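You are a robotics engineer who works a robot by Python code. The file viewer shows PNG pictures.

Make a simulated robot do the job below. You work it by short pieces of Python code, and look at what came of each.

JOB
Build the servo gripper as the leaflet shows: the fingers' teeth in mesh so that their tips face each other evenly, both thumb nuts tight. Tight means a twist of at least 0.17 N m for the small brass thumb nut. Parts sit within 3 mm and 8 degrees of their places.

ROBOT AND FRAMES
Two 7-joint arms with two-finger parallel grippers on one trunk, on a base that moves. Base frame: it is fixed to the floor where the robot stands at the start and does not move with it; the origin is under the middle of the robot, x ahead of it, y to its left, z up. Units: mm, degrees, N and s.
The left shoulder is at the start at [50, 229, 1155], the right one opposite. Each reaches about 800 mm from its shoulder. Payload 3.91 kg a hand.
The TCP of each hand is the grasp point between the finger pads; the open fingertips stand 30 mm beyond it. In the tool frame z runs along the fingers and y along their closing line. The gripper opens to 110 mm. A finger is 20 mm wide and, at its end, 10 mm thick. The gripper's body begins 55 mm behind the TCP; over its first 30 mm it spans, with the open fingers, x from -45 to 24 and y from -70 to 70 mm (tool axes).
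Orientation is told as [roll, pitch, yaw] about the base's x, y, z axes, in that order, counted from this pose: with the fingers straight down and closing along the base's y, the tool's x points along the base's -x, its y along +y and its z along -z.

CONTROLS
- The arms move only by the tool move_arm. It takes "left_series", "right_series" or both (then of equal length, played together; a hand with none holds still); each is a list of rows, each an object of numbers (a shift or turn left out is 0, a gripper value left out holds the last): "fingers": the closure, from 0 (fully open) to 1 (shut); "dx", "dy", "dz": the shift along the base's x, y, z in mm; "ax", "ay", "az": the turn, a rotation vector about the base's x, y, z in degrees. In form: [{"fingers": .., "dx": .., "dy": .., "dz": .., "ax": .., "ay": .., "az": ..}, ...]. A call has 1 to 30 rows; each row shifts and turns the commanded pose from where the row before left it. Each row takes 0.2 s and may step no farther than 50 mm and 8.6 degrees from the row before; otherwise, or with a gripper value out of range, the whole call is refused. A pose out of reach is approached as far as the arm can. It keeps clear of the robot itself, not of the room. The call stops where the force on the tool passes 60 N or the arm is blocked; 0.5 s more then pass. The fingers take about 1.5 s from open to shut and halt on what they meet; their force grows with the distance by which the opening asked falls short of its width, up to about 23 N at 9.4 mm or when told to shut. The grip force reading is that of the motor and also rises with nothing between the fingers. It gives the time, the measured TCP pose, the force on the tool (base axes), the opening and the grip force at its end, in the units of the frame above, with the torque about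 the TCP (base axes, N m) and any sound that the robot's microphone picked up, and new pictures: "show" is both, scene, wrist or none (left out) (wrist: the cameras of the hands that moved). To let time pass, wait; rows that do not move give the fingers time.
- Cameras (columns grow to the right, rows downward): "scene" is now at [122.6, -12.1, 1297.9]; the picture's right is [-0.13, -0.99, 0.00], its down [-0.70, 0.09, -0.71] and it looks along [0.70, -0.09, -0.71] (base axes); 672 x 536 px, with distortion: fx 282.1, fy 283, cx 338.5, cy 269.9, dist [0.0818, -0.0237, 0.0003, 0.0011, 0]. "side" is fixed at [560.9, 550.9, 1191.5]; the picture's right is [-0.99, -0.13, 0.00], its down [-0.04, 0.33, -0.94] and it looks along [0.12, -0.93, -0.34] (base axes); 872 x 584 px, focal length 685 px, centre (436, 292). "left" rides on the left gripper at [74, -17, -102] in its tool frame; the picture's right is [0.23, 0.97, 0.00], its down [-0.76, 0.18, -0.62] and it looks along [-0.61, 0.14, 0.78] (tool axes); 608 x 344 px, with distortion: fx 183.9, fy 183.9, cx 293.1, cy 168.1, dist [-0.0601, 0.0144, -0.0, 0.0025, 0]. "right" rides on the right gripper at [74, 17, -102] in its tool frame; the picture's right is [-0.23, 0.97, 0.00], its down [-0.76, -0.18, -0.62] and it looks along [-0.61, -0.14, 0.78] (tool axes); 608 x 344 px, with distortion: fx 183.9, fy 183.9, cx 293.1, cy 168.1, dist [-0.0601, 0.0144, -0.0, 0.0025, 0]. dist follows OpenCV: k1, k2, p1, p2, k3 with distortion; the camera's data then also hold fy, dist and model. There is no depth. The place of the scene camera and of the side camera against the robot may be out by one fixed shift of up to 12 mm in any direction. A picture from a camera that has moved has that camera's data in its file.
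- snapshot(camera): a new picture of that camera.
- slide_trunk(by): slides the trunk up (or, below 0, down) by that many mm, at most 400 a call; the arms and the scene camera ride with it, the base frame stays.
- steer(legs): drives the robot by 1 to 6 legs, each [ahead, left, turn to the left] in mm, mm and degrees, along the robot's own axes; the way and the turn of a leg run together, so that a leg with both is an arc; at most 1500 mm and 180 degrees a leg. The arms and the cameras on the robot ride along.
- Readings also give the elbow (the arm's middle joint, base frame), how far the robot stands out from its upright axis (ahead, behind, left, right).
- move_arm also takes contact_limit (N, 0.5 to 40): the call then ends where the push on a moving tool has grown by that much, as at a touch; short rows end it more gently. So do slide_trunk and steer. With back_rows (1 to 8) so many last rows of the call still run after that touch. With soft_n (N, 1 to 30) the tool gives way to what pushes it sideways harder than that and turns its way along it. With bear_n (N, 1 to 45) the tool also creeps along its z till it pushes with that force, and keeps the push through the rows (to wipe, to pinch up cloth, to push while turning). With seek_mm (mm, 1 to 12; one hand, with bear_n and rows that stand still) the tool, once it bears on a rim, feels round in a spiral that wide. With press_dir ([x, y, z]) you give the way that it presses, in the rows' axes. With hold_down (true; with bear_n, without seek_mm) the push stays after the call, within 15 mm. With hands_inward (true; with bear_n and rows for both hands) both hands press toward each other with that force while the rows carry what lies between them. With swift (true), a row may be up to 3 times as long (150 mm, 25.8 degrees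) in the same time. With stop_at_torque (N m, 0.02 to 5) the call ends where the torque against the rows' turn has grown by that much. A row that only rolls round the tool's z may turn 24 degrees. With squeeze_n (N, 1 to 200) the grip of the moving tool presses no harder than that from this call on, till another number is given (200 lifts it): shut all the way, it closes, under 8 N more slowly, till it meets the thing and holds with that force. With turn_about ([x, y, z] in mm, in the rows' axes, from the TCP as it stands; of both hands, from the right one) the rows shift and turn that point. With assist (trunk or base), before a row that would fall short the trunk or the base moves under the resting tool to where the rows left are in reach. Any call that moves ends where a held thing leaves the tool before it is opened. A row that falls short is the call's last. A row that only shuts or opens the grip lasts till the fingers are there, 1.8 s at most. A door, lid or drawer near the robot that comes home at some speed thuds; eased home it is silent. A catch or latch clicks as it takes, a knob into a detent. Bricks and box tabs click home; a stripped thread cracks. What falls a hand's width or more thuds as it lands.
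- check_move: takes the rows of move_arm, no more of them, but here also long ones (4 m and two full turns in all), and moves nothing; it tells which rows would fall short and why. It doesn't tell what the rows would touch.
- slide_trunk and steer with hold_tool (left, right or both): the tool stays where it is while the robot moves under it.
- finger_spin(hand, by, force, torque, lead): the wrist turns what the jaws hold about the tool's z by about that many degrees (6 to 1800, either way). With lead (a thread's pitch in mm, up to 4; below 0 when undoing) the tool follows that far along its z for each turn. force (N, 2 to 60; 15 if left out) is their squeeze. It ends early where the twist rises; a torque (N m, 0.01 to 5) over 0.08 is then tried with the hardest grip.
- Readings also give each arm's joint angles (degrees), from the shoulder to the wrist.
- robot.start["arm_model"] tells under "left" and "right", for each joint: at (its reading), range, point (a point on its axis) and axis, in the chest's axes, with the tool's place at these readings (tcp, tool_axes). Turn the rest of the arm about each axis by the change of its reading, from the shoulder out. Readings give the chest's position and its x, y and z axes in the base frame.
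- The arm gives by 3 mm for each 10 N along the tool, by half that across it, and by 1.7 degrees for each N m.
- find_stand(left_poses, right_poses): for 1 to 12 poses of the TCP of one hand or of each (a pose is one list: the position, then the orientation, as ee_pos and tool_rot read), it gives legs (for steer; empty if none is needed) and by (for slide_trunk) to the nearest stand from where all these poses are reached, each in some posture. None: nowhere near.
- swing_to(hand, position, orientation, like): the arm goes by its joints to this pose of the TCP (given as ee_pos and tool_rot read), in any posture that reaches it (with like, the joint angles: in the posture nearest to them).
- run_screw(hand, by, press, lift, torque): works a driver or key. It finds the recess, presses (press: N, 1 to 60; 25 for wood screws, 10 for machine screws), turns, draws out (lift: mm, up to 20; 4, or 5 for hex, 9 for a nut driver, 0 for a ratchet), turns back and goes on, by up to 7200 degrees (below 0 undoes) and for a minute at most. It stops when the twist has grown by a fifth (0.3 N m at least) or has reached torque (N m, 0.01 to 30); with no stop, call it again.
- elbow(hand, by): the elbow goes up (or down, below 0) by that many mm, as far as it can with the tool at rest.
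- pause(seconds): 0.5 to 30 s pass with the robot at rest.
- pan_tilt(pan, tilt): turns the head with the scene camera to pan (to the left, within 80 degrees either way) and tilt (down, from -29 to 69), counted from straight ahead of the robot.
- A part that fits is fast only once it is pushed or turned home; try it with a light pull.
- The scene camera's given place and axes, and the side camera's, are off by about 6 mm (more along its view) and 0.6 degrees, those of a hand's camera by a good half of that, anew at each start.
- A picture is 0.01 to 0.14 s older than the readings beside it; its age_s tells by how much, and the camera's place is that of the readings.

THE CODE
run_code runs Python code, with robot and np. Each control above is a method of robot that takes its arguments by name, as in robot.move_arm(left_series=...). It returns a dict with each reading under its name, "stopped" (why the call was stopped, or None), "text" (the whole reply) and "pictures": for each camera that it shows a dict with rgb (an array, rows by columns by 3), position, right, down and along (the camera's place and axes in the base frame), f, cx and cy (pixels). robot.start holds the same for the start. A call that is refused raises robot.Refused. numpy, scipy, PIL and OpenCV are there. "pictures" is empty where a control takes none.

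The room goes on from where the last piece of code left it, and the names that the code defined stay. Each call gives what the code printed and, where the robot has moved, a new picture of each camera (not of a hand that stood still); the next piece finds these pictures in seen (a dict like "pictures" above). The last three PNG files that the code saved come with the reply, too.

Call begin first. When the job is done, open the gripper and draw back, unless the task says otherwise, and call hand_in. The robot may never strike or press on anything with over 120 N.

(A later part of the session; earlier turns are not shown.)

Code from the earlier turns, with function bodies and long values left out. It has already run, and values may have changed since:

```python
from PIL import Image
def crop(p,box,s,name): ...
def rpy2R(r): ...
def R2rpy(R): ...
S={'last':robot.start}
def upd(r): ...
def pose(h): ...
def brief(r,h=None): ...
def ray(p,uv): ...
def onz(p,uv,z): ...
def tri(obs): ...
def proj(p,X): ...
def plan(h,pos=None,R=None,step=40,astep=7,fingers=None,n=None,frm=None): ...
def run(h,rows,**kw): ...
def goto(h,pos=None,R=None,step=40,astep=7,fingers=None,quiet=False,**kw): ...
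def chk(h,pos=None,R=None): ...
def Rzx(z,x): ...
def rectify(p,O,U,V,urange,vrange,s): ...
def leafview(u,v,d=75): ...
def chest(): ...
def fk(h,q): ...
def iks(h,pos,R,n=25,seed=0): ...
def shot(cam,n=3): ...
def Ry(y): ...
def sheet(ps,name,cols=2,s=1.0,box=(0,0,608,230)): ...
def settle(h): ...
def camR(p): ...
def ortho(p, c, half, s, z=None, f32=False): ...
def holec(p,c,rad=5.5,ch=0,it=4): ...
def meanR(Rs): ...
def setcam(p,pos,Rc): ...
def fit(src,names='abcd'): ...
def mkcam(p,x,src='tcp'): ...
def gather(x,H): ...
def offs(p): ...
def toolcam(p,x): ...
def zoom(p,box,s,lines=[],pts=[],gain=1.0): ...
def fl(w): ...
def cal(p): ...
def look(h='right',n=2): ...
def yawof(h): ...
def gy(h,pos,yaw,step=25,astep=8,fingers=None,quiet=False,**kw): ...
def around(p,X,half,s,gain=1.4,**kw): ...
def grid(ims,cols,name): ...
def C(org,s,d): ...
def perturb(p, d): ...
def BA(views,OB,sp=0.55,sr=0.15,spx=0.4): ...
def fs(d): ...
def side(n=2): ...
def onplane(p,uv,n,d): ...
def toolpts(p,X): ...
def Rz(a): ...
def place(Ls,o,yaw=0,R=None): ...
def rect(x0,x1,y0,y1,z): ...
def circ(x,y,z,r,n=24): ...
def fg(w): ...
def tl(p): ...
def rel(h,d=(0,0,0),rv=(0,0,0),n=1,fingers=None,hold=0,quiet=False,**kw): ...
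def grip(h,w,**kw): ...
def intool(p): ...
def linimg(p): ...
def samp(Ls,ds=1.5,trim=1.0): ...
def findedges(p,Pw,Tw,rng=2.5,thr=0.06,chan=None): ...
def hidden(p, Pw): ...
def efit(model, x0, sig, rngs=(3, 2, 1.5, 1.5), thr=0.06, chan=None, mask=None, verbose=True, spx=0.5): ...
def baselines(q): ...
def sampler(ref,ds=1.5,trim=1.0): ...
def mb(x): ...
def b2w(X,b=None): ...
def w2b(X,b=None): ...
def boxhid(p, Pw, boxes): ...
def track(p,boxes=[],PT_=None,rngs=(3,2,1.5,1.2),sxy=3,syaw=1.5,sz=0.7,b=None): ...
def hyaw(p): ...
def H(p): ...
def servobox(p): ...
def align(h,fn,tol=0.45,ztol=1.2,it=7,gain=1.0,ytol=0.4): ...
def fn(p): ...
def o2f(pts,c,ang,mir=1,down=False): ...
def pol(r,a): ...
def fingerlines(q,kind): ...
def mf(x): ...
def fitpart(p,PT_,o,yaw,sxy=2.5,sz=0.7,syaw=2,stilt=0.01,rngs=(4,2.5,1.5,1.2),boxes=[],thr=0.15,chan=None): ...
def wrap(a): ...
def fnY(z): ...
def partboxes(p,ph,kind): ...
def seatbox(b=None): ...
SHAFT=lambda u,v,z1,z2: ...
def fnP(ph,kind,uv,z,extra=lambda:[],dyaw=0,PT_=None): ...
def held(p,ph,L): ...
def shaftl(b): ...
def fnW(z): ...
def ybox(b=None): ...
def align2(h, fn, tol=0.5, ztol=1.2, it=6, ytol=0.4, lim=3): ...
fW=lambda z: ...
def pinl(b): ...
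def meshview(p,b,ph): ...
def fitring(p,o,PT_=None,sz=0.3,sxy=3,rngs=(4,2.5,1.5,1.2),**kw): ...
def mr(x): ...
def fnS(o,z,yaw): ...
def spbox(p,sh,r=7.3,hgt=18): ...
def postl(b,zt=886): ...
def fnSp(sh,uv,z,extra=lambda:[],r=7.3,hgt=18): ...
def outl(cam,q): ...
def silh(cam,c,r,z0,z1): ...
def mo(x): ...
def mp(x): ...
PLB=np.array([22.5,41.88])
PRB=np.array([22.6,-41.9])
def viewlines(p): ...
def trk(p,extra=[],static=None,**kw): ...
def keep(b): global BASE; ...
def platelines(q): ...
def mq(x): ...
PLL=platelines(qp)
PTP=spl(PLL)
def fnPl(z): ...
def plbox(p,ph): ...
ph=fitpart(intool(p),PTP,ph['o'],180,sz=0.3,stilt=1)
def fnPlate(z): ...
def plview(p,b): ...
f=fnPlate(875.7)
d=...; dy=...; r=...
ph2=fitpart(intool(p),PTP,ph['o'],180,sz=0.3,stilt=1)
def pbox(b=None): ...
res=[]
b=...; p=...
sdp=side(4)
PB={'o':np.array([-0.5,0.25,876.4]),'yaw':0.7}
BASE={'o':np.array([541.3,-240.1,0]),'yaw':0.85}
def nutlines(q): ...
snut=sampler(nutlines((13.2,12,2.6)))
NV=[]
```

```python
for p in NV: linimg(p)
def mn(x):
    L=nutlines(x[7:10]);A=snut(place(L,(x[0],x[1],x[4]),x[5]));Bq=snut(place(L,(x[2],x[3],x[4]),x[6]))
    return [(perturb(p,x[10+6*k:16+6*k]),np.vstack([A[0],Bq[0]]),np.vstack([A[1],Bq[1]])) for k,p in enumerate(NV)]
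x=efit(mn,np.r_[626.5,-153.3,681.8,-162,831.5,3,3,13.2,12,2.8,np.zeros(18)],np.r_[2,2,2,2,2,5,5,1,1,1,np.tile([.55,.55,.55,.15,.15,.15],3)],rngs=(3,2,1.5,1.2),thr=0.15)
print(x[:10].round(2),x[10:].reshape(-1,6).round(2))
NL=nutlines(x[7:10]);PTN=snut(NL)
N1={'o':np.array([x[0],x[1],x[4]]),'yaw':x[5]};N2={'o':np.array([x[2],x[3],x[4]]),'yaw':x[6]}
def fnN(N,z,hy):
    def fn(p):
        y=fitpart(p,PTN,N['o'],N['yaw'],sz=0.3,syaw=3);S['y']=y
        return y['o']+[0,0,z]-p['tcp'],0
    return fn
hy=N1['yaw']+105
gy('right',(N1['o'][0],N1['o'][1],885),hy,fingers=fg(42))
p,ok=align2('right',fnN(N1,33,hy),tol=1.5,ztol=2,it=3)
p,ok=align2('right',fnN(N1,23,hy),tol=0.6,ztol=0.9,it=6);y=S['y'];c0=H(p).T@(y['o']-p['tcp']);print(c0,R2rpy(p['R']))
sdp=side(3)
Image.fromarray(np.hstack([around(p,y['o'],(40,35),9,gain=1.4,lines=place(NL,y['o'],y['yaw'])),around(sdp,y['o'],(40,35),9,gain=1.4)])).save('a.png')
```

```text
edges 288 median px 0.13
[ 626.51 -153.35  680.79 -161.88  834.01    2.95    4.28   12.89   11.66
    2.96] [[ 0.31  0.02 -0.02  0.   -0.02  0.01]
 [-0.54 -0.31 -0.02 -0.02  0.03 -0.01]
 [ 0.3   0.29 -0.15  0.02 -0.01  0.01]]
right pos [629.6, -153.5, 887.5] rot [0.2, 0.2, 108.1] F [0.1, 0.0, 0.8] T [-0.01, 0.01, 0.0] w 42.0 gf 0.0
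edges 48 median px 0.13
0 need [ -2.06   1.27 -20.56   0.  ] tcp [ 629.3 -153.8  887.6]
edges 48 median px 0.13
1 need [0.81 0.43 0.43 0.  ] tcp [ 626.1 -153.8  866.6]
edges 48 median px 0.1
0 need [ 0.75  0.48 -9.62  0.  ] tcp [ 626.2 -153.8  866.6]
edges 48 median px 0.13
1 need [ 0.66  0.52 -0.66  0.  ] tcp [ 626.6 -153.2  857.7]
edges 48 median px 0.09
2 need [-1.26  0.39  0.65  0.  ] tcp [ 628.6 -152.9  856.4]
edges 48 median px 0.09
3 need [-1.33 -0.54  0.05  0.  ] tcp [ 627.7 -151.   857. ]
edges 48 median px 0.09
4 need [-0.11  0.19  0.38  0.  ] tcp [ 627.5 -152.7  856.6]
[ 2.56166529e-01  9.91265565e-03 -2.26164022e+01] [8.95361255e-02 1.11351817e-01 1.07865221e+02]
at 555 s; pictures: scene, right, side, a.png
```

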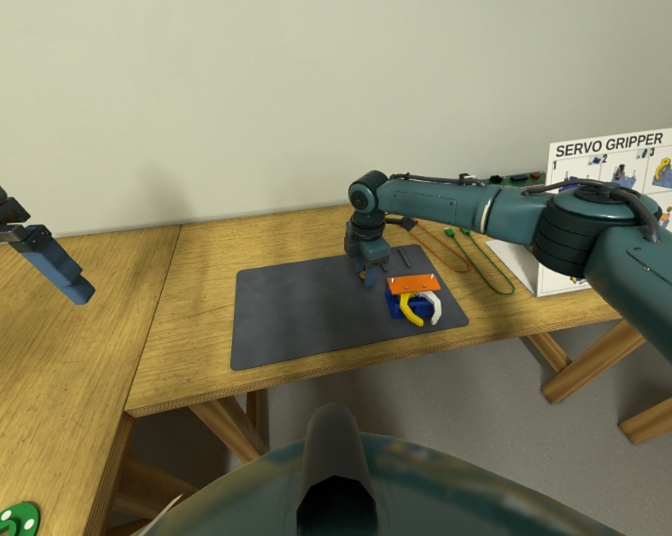

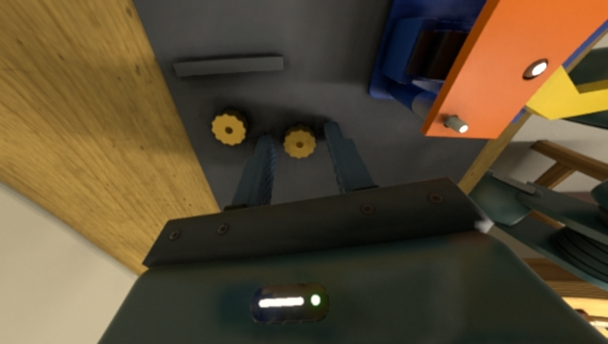

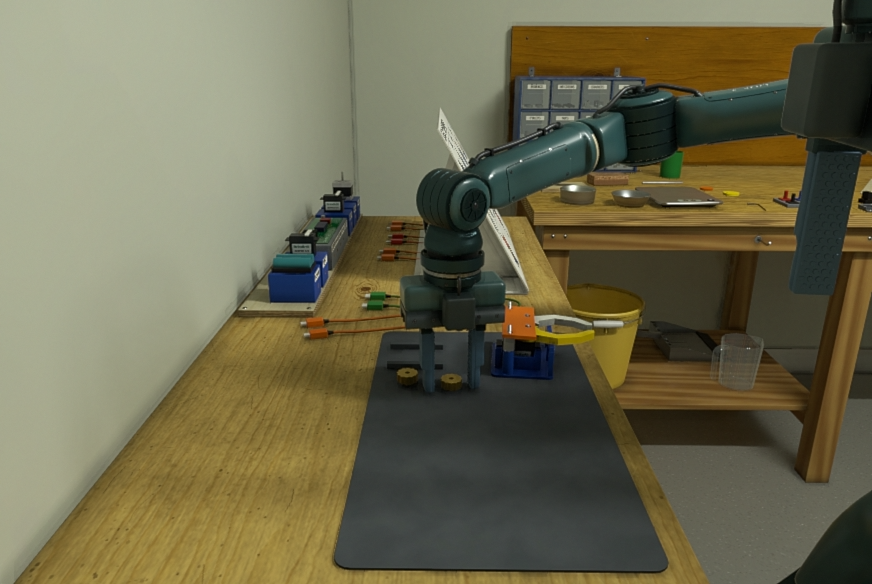

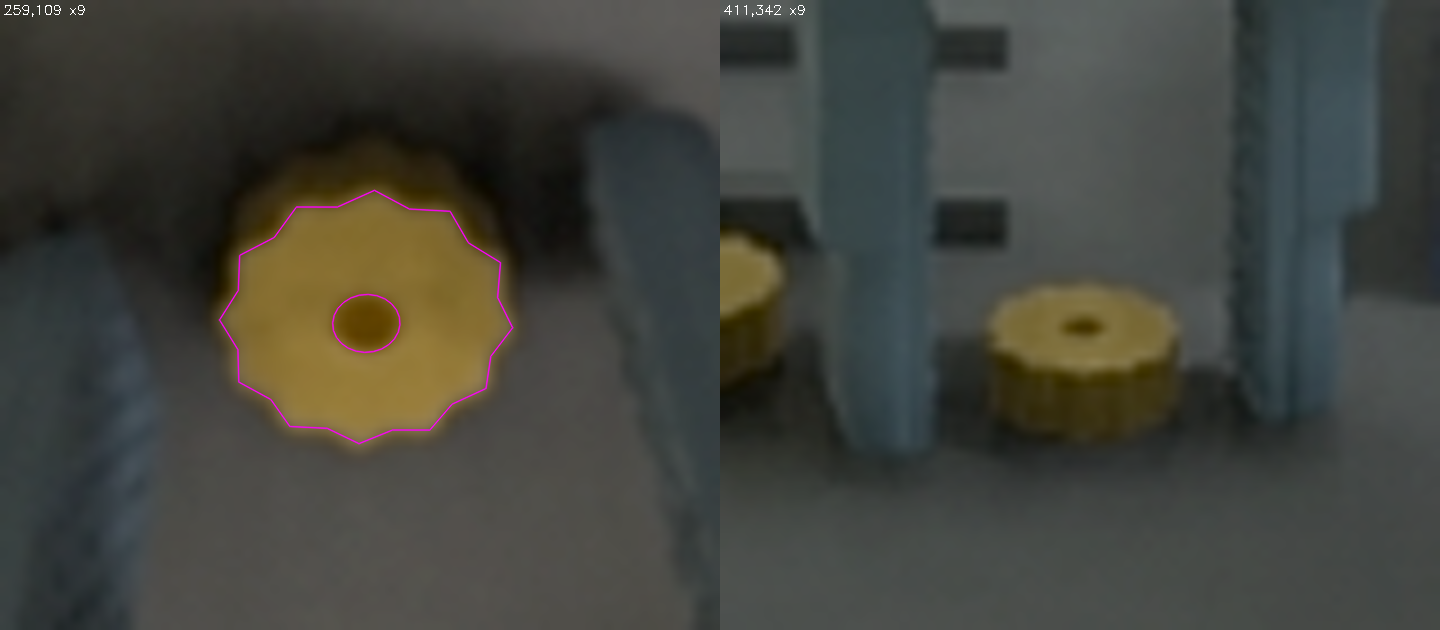

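```python
grip('right',0,squeeze_n=6);grip('right',0,squeeze_n=200)
pg=look(n=2);print(pg['tcp'])
rel('right',(0,0,8),n=2);rel('right',(0,0,60),n=3)
def facing(pos): 
    d=np.array(sdp['position'])-pos;return np.degrees(np.arctan2(d[1],d[0]))
pos=np.array([560,0,1040.]);a0=facing(pos)-90;print(a0)
NS=[]
for yaw in(a0+90,a0):
    gy('right',pos,yaw);p=look(n=3);NS.append((p,side(5)))
nh=fitpart(intool(p),PTN,c0,15,sz=0.05,syaw=5);print(nh['o'],nh['yaw'])
grid([around(s_,p['tcp']+[0,0,-25],(30,25),12,gain=1.4) for p,s_ in NS],2,'a.png')
```

```text
right pos [627.9, -153.1, 855.8] rot [0.1, 0.1, 107.9] F [0.1, -0.6, -0.3] T [-0.01, -0.01, 0.0] w 23.9 gf 6.0
right pos [627.9, -153.1, 855.8] rot [0.1, 0.1, 107.9] F [-0.2, -0.8, -0.8] T [0.02, -0.03, -0.02] w 23.1 gf 22.9
[ 627.42867574 -152.66829612  856.56153837]
right pos [627.2, -151.5, 864.9] rot [0.0, 0.1, 107.8] F [0.0, 0.0, 0.4] T [-0.01, 0.04, 0.01] w 23.1 gf 22.8
right pos [625.9, -152.8, 925.6] rot [0.1, 0.1, 107.9] F [-1.1, 1.0, -0.1] T [0.0, 0.0, 0.01] w 23.1 gf 22.3
0.053696382769302886
right pos [561.7, 1.6, 1038.8] rot [0.0, -0.1, 90.3] F [0.0, -0.1, -0.1] T [-0.03, -0.01, 0.01] w 23.1 gf 22.4
right pos [559.6, 0.0, 1039.4] rot [0.0, 0.3, -0.1] F [0.3, -0.7, -0.6] T [0.0, -0.03, 0.01] w 23.1 gf 22.7
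edges 42 median px 0.14
[  0.18514352  -0.31787183 -22.61645031] 15.551615101093379
at 566 s; pictures: scene, right, side, a.png
```

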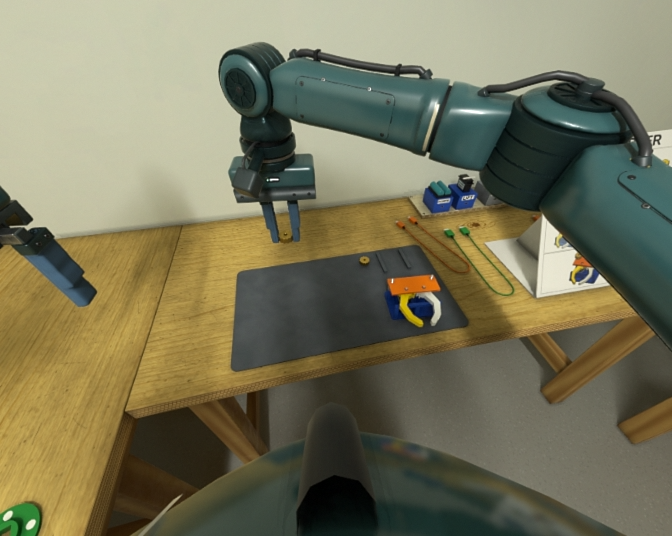

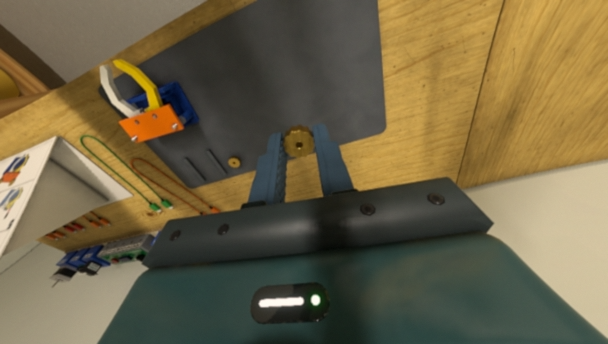

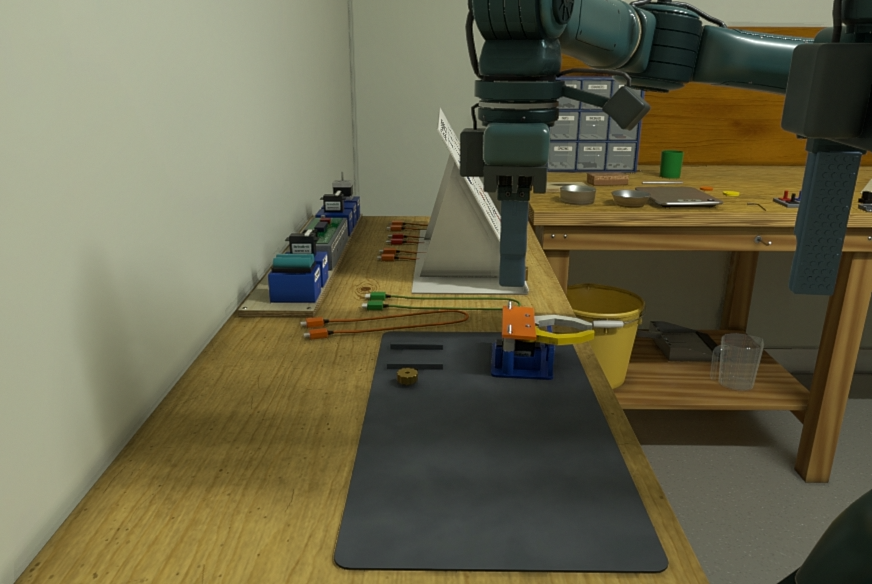

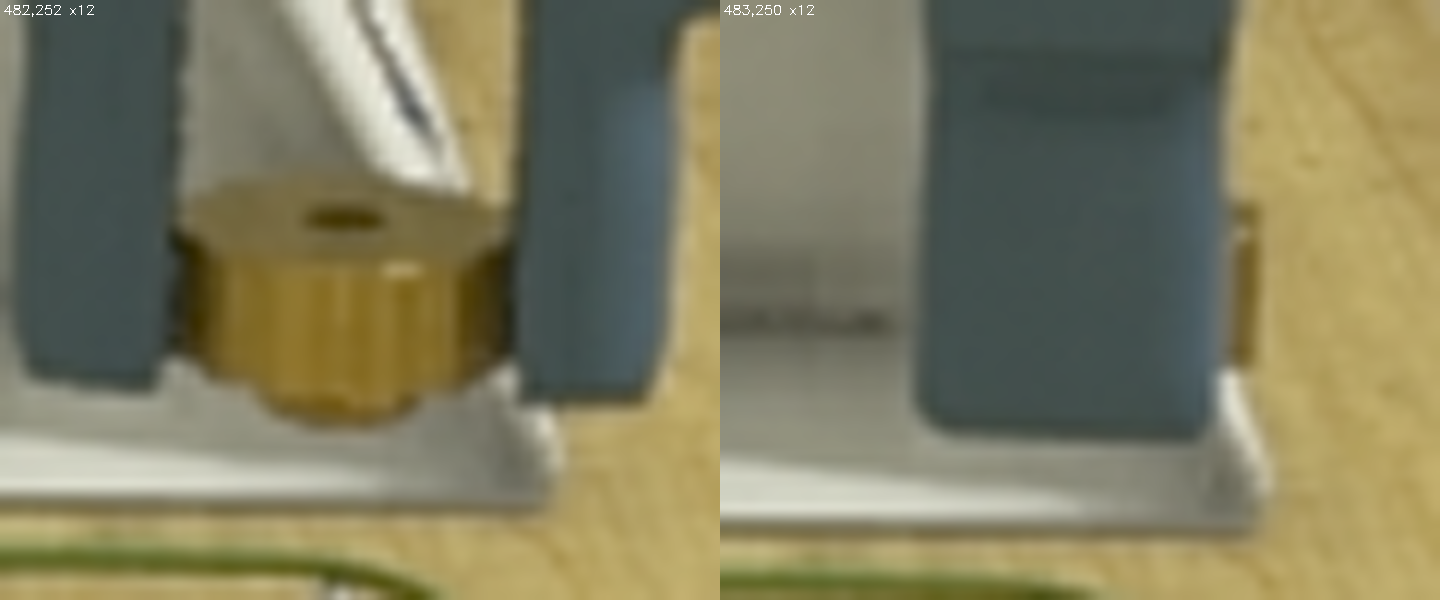

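```python
NS2=[]
for yaw in(0,180,90):
    gy('right',(560,40,900),yaw);p=look(n=3);NS2.append((p,side(6)))
def nutsil(p,s_,o):
    c=p['tcp']+H(p)@o
    return place([circ(0,0,0,12.5),circ(0,0,-10,12.5),circ(0,0,-14,6)],c)
grid([around(s_,p['tcp']+[0,0,-25],(22,20),12,gain=1.6) for p,s_ in NS2]+[around(s_,p['tcp']+[0,0,-25],(22,20),12,gain=1.6,lines=nutsil(p,s_,nh['o'])+[(l,(0,255,0)) for l in tl(p)]) for p,s_ in NS2],3,'a.png')
```

```text
right pos [559.9, 40.2, 901.3] rot [-0.1, -0.1, -0.1] F [0.3, 0.7, -0.5] T [0.02, 0.0, 0.0] w 23.1 gf 22.6
right pos [560.9, 39.7, 899.3] rot [0.3, 0.2, -179.9] F [1.0, -0.8, -0.3] T [0.02, -0.03, -0.02] w 23.1 gf 22.8
right pos [557.7, 41.4, 900.0] rot [0.0, 0.1, 89.8] F [0.0, -0.8, -0.4] T [-0.02, 0.0, -0.01] w 23.1 gf 22.8
at 577 s; pictures: scene, right, side, a.png
```

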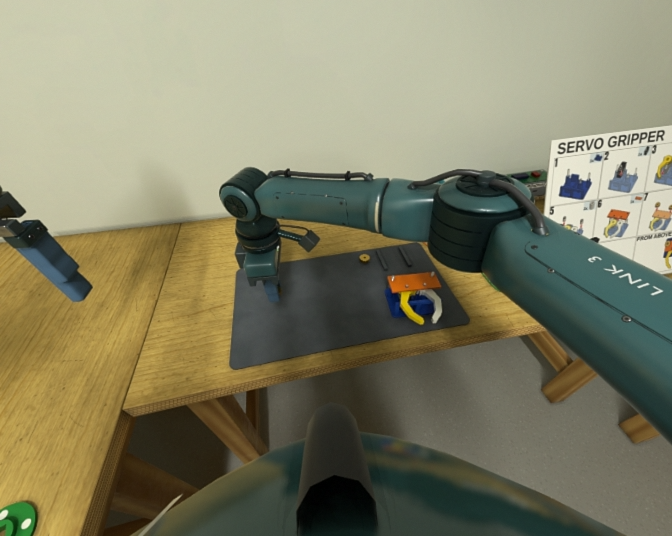

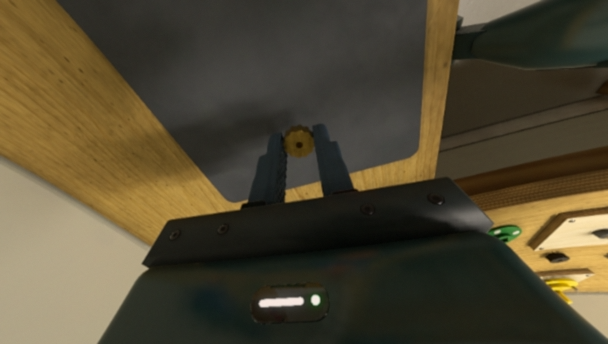

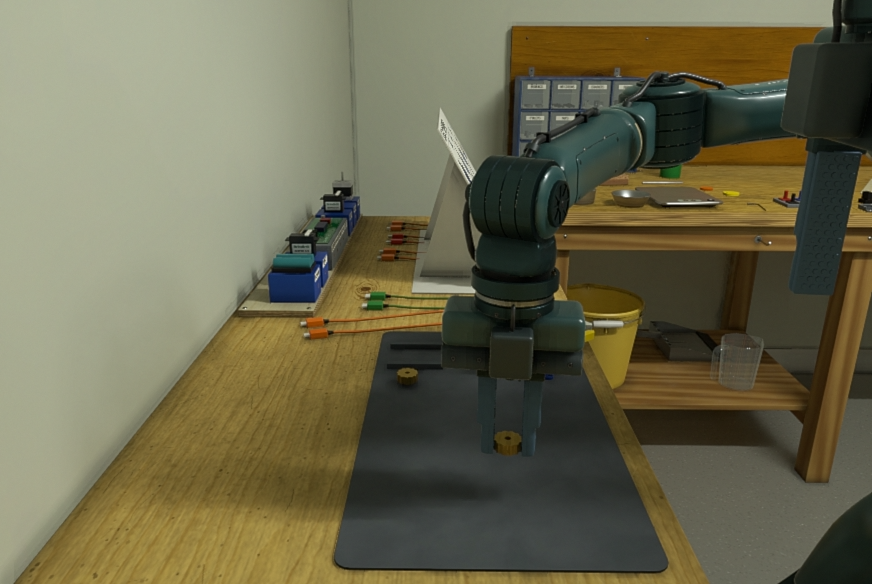

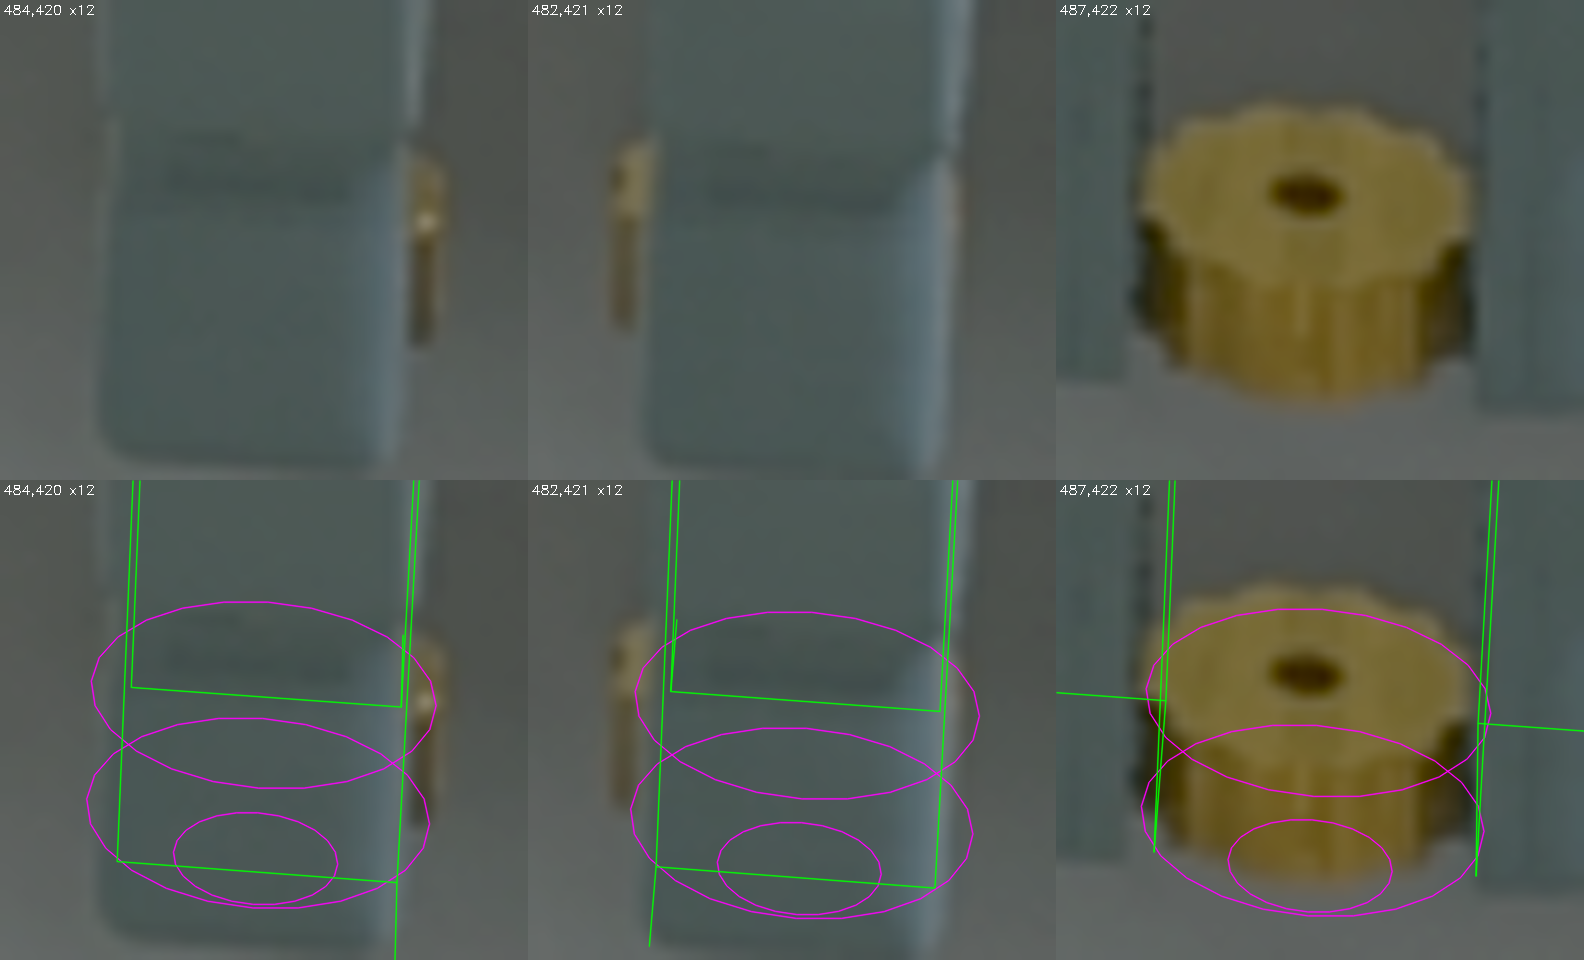

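```python
gy('right',(590,-60,875),108)
r=rel('right',(0,0,-22),n=20,contact_limit=2.5)
p=look();nn={'o':p['tcp']+H(p)@nh['o'],'yaw':hyaw(p)+nh['yaw']};print(nn)
grip('right',36)
rel('right',(0,0,1.5),quiet=True)
AX=np.array([1.5,-0.3])
def fnN2(N,z):
    def fn(p):
        y=fitpart(p,PTN,N['o'],N['yaw'],sz=0.3,syaw=3);S['y']=y
        return y['o']-H(p)@np.r_[AX,-z]-p['tcp'],0
    return fn
nn['o'][2]=834.0
p,ok=align2('right',fnN2(nn,23),tol=0.45,ztol=0.9,it=9);y=S['y'];c0=H(p).T@(y['o']-p['tcp']);print(ok,c0,R2rpy(p['R']))
```

```text
right pos [590.8, -57.9, 875.8] rot [-0.2, 0.0, 108.1] F [-0.1, -0.7, -0.5] T [-0.01, -0.01, -0.01] w 23.1 gf 22.6
right pos [592.3, -61.0, 855.9] rot [-0.2, 0.1, 108.0] F [0.3, -0.4, 1.6] T [-0.06, -0.02, 0.0] w 23.1 gf 22.9
STOPPED: stopped in row 18 (right hand): the force on the tool changed by as much as was asked; the commanded pose now lies on the row's line, as far along as the tool got
{'o': array([592.43847551, -60.25218782, 833.50978546]), 'yaw': np.float64(123.5283147296702)}
right pos [592.2, -61.5, 855.9] rot [-0.1, -0.2, 107.9] F [0.6, -0.2, 0.0] T [0.0, 0.0, 0.0] w 35.7 gf 0.0
edges 48 median px 0.1
0 need [ 0.57 -1.18 -0.75  0.  ] tcp [591.7 -60.9 857.7]
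edges 48 median px 0.12
1 need [-0.47  1.23 -1.64  0.  ] tcp [593.5 -61.5 858.7]
edges 48 median px 0.12
2 need [ 0.62 -0.62  0.52  0.  ] tcp [591.2 -60.7 856.5]
edges 48 median px 0.13
3 need [0.45 0.6  0.02 0.  ] tcp [591.8 -61.7 857. ]
edges 48 median px 0.1
4 need [ 0.38 -0.47  0.28  0.  ] tcp [591.8 -60.9 856.7]
edges 48 median px 0.13
5 need [0.57 0.46 0.12 0.  ] tcp [592.3 -62.3 856.9]
edges 48 median px 0.06
6 need [-0.36  0.75 -0.68  0.  ] tcp [593.1 -61.8 857.7]
edges 48 median px 0.08
7 need [ 0.19  0.06 -0.07  0.  ] tcp [592.3 -61.8 857.1]
True [  1.49758119  -0.49812368 -23.07536768] [ -0.117771    -0.18593927 107.94572005]
at 595 s; pictures: scene, right, side
```

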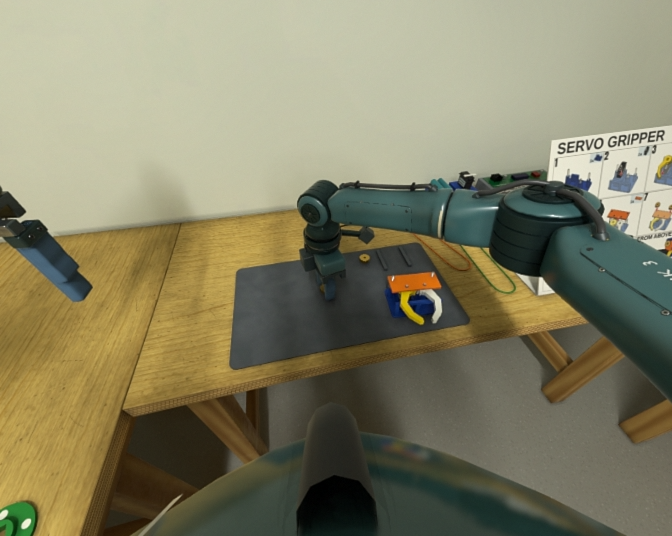

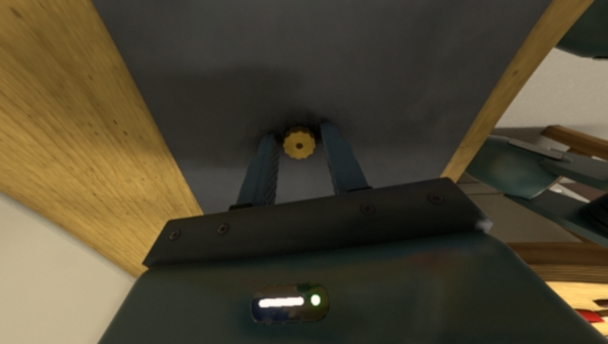

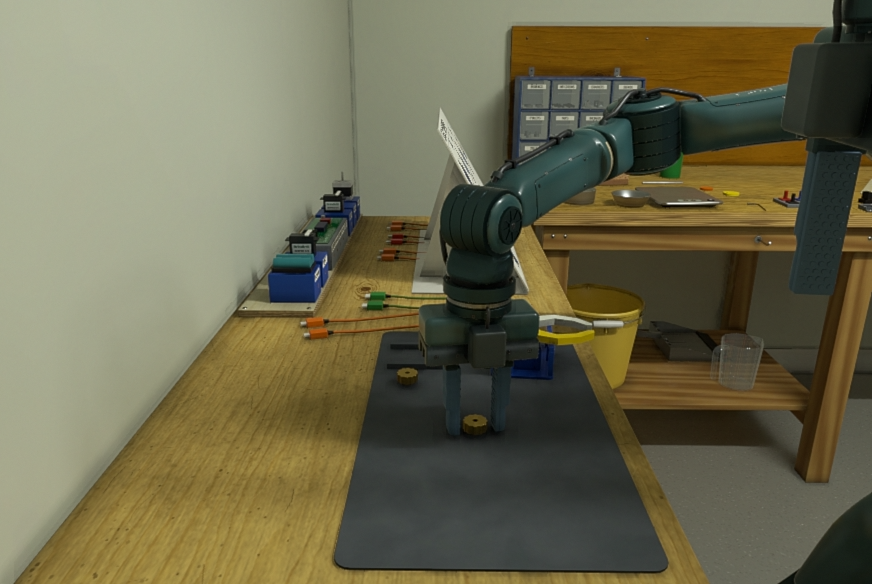

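```python
import inspect
p=look('right')
print(p['tcp'], hyaw(p))
from PIL import Image
Image.fromarray(p['rgb']).resize((1216,688),Image.LANCZOS).save('/tmp/a.png')
```

```text
[592.2495699  -61.65827018 857.17348463] 107.94917805066768
at 595 s; pictures: scene, side, a.png
```

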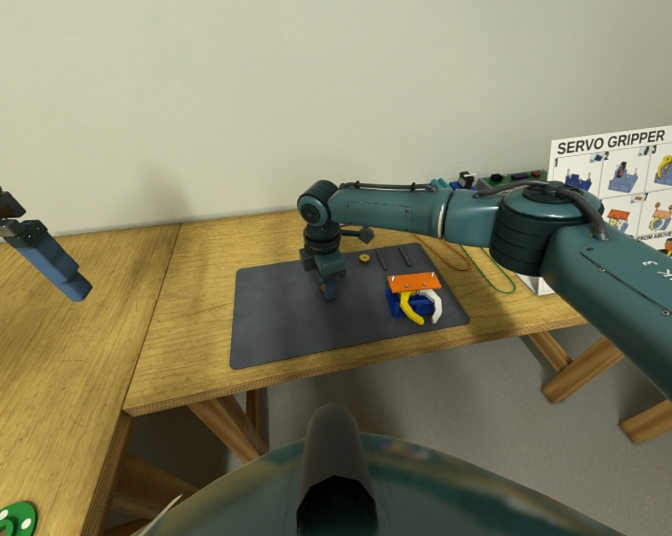

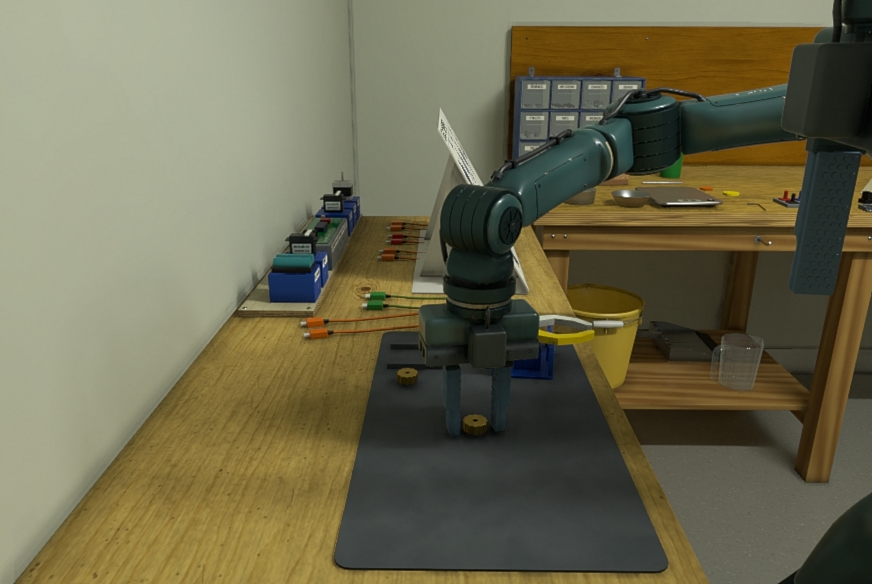

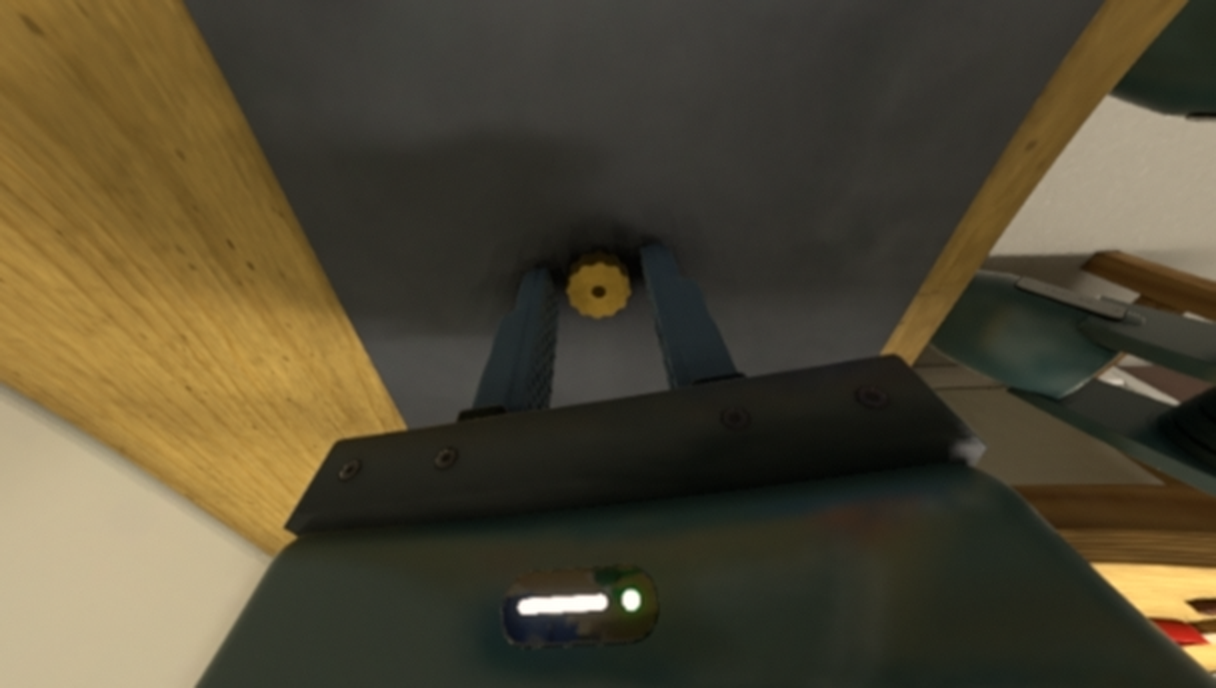

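```python
grip('right',0,squeeze_n=6); grip('right',0,squeeze_n=200)
r=rel('right',(0,0,15),n=3)
r=rel('right',(0,0,80),n=4)
p=look('right')
c=np.array([1.5,-0.5,-23.08])
y=fitpart(p,PTN,p['tcp']+H(p)@c,hyaw(p)-105,sz=1.0,syaw=3,stilt=0.01)
c1=H(p).T@(y['o']-p['tcp']);print(c1,y['yaw']-hyaw(p),y['tilt'])
grid([around(p,y['o'],30,10,lines=place(NL,y['o'],y['yaw'])),around(p,y['o'],30,10)],2,'/tmp/a.png')
print(robot.pause(seconds=0.5)['text'])
```

```text
right pos [592.4, -62.2, 856.7] rot [-0.1, -0.2, 107.9] F [-0.2, -0.3, -0.2] T [-0.01, 0.0, 0.01] w 23.5 gf 5.5
right pos [592.4, -62.2, 856.7] rot [-0.1, -0.2, 107.9] F [0.1, 0.1, -0.1] T [0.01, 0.01, 0.01] w 23.1 gf 22.1
right pos [592.0, -60.7, 872.3] rot [-0.1, -0.2, 107.9] F [-0.4, 1.4, 0.0] T [-0.01, 0.02, -0.01] w 23.1 gf 22.3
right pos [590.4, -63.3, 954.3] rot [-0.1, -0.1, 107.9] F [-0.1, 0.5, 0.4] T [0.03, 0.0, 0.02] w 23.1 gf 22.7
edges 46 median px 0.11
[  1.39401196  -0.26864325 -23.05111952] -105.20577960762888 [8.09045597e-06 1.97980190e-05]
clock: 600.2
left_ee_pos: [399.6, 250.9, 1102.7]
left_tool_rot: [0.0, 0.0, -0.3]
left_contact_force: [0.4, 0.7, 0.7]
left_mean force: [0.14, 0.08, -0.43]
left_ft_torque: [0.01, 0.02, 0.02]
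left_grip_width: 109.9
left_grip_force: 0.1
left_joint angles: [102.9, 73.3, -75.9, 122.6, -71.8, 109.9, -127.0]
left_elbow: [213.6, 463.6, 1185.3]
right_ee_pos: [590.6, -63.2, 953.9]
right_tool_rot: [-0.1, -0.2, 107.9]
right_contact_force: [-0.6, -0.6, -0.1]
right_mean force: [-0.38, -0.04, -0.56]
right_ft_torque: [-0.01, -0.01, 0.01]
right_grip_width: 23.1
right_grip_force: 22.7
right_joint angles: [89.2, 8.2, -91.0, 67.7, 89.7, -88.4, -48.8]
right_elbow: [419.9, -312.1, 1152.3]
trunk travel left (down, up): [-374.0, 129.0]
robot x, y, heading: [62.8, -56.8, -0.1]
stands out: [590.0, 295.0, 585.0, 315.0]
chest position: [61.1, -56.2, 1157.0]
chest axes: [[1.0, -0.0034, 0.0], [0.0034, 1.0, 0.0], [0.0, 0.0, 1.0]]
head pan, tilt: [-5.0, 45.0]
at 600 s; pictures: scene, right, side, a.png
```

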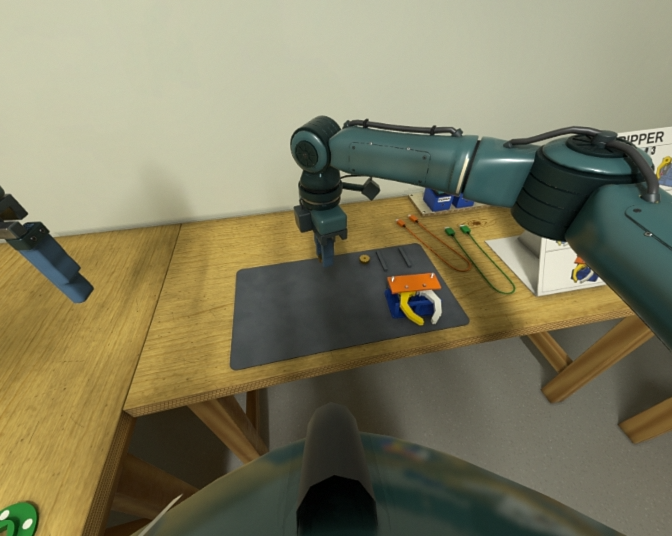

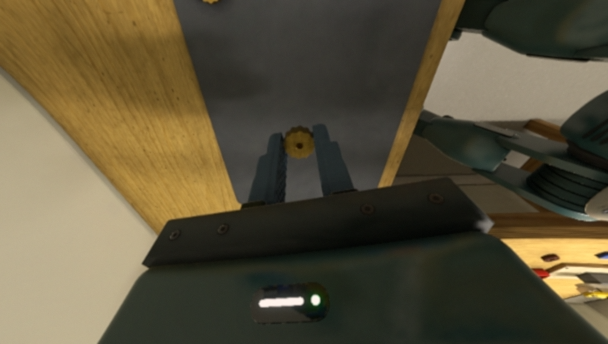

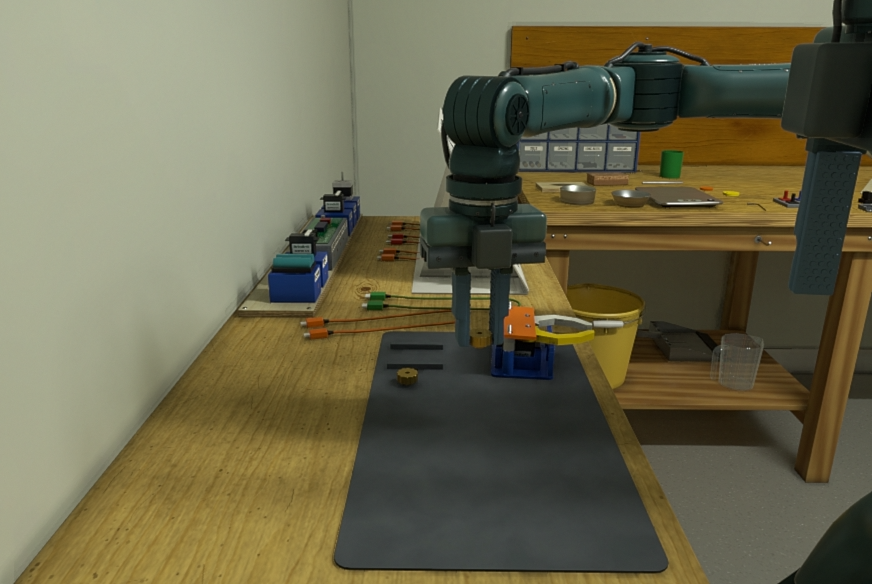

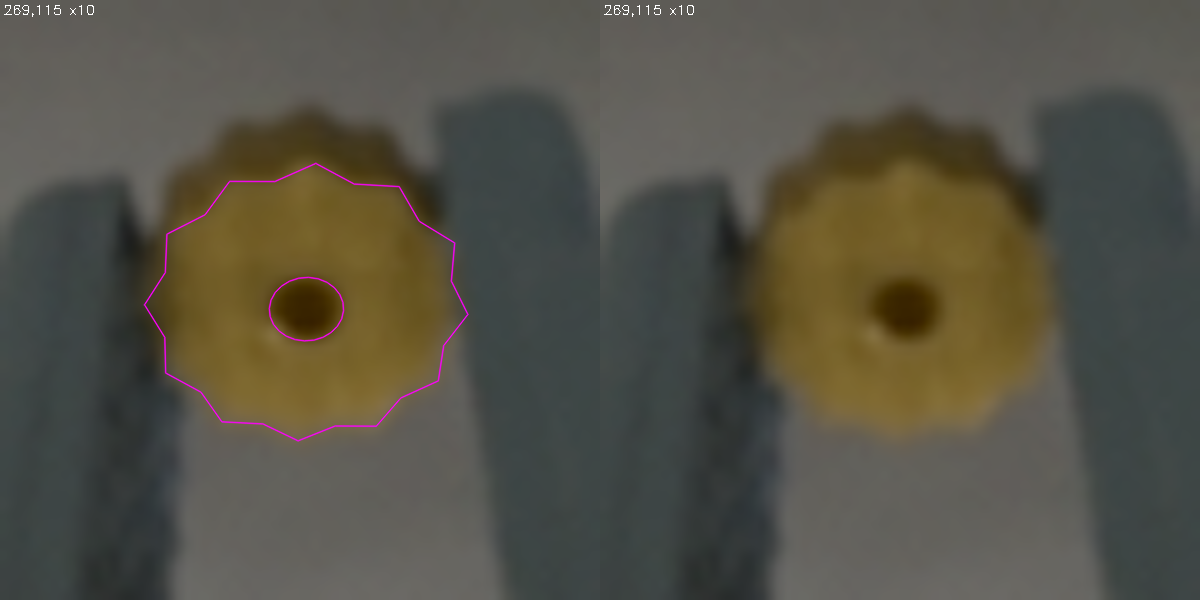

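```python
SH=c1.copy()
tgt=b2w((PLB[0],PLB[1],915))-Rz(108)@SH
print(tgt)
r=gy('right',(tgt[0],tgt[1],954),108,step=20)
r=gy('right',tgt,108,step=6,contact_limit=4)
p=look('right')
b=trk(p,spbox(p,SH,13.5,14)+pbox());print(b)
pl=fitpart(p,PTP,b2w(PB['o'],b),b['yaw']+PB['yaw'],boxes=spbox(p,SH,13.5,14));print(pl)
grid([around(p,b2w((10,0,870),b),(80,70),7,lines=postl(b)+place(PLL,pl['o'],pl['yaw']))],1,'/tmp/a.png')
```

```text
[ 563.35152303 -199.29962603  938.05111952]
right pos [561.5, -197.3, 951.7] rot [-0.1, -0.1, 107.9] F [0.0, 0.7, 0.2] T [0.04, 0.05, 0.01] w 23.1 gf 22.4
right pos [567.1, -199.0, 939.1] rot [-0.1, -0.2, 107.9] F [0.5, 0.4, -0.3] T [-0.03, 0.02, 0.01] w 23.1 gf 22.6
edges 297 median px 0.21
{'o': array([ 5.40214128e+02, -2.39308851e+02, -4.32519855e-02]), 'yaw': np.float64(0.44199289140691345)}
edges 174 median px 0.15
{'o': array([ 539.9590493 , -239.257263  ,  876.50777958]), 'yaw': np.float64(1.2945187754507343), 'tilt': array([-1.48625713e-06, -7.50978287e-06]), 'R': array([[ 9.99744775e-01, -2.25916927e-02, -1.31070437e-07],
       [ 2.25916927e-02,  9.99744775e-01,  2.59400804e-08],
       [ 1.30450954e-07, -2.88945629e-08,  1.00000000e+00]])}
at 604 s; pictures: scene, right, side, a.png
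```

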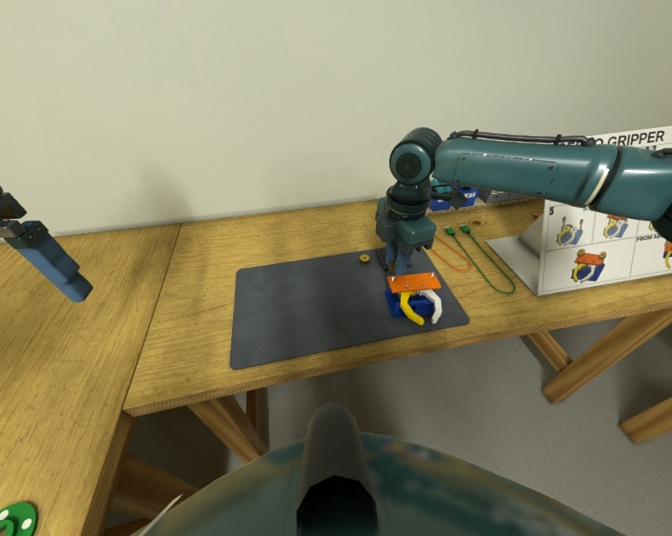

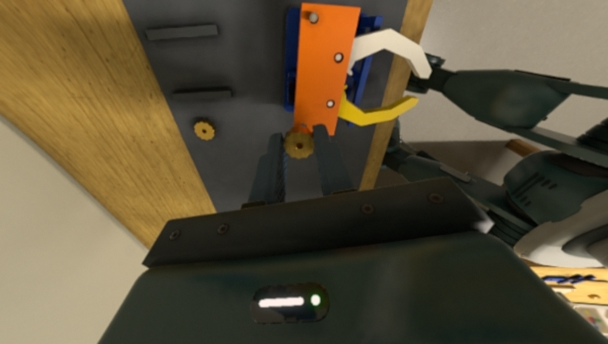

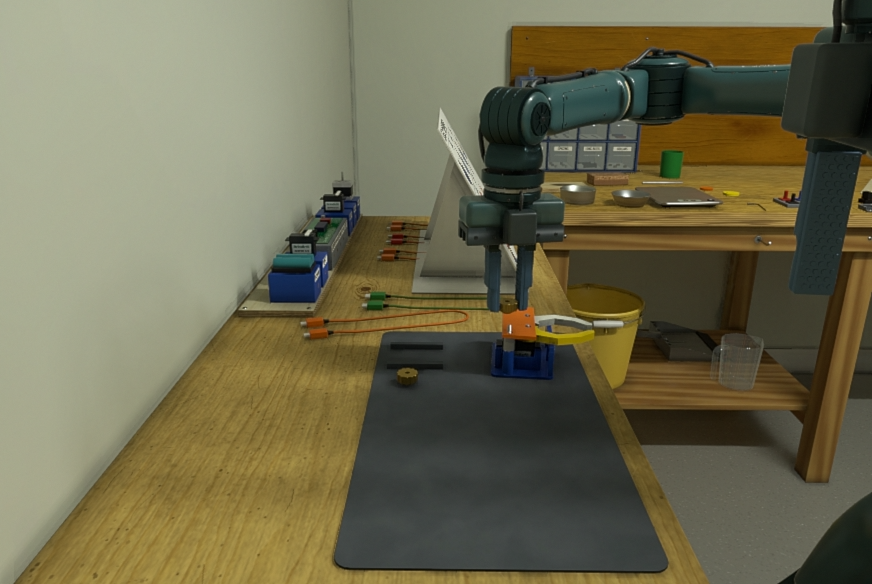

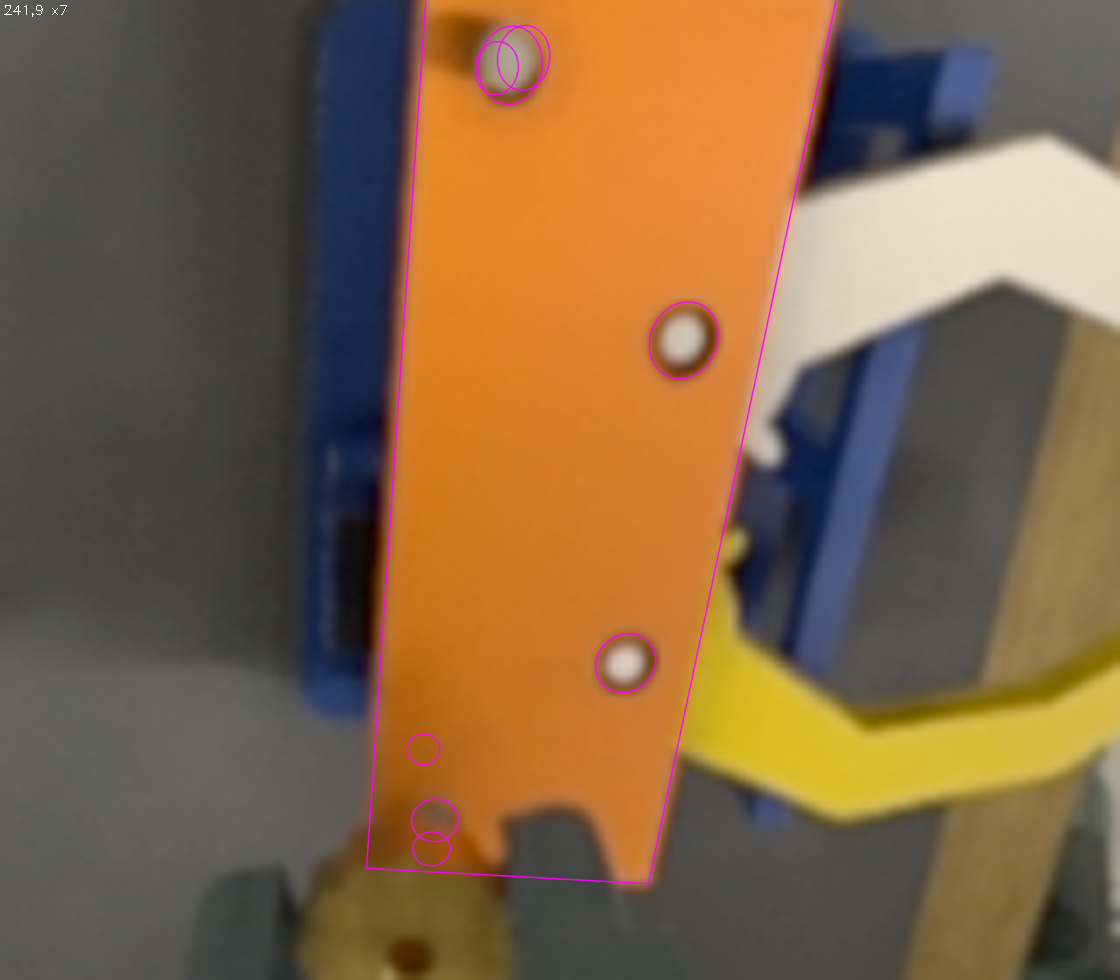

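```python
keep(b)
d=-H(p)@np.array([-16,0,0])*-1
print(H(p)@np.array([1,0,0]))
r=rel('right',H(p)@np.array([16,0,0])+[-3,0,-8],n=4,contact_limit=4)
p=look('right',3)
b=trk(p,spbox(p,SH,13.5,14)+pbox());print(b)
pl=fitpart(p,PTP,b2w(PB['o'],b),b['yaw']+PB['yaw'],boxes=spbox(p,SH,13.5,14));print(pl['o'],pl['yaw'])
X=b2w((PLB[0],PLB[1],882),b);X2=b2w((PRB[0],PRB[1],882),b)
def pls(b): return place([circ(q[0],q[1],z,2.5) for q in (PLB,PRB) for z in (876.5,886)],b['o'],b['yaw'])
grid([around(p,X,15,18,gain=1,lines=pls(b)+place(PLL,pl['o'],pl['yaw'])),around(p,X,15,18,gain=1),around(p,X2,15,18,gain=1,lines=pls(b)+place(PLL,pl['o'],pl['yaw'])),around(p,X2,15,18,gain=1)],2,'/tmp/a.png')
```

```text
[-0.30797389  0.9513901   0.00299268]
right pos [557.4, -184.3, 928.9] rot [-0.1, -0.2, 107.9] F [0.0, 0.5, -0.9] T [-0.08, -0.02, 0.04] w 23.1 gf 23.0
edges 276 median px 0.21
{'o': array([ 539.8359956 , -240.64266263,   -0.57840945]), 'yaw': np.float64(0.41698878501267667)}
edges 152 median px 0.15
[ 539.75970566 -240.48441464  876.28024649] 1.34823372234808
at 606 s; pictures: scene, right, side, a.png
```

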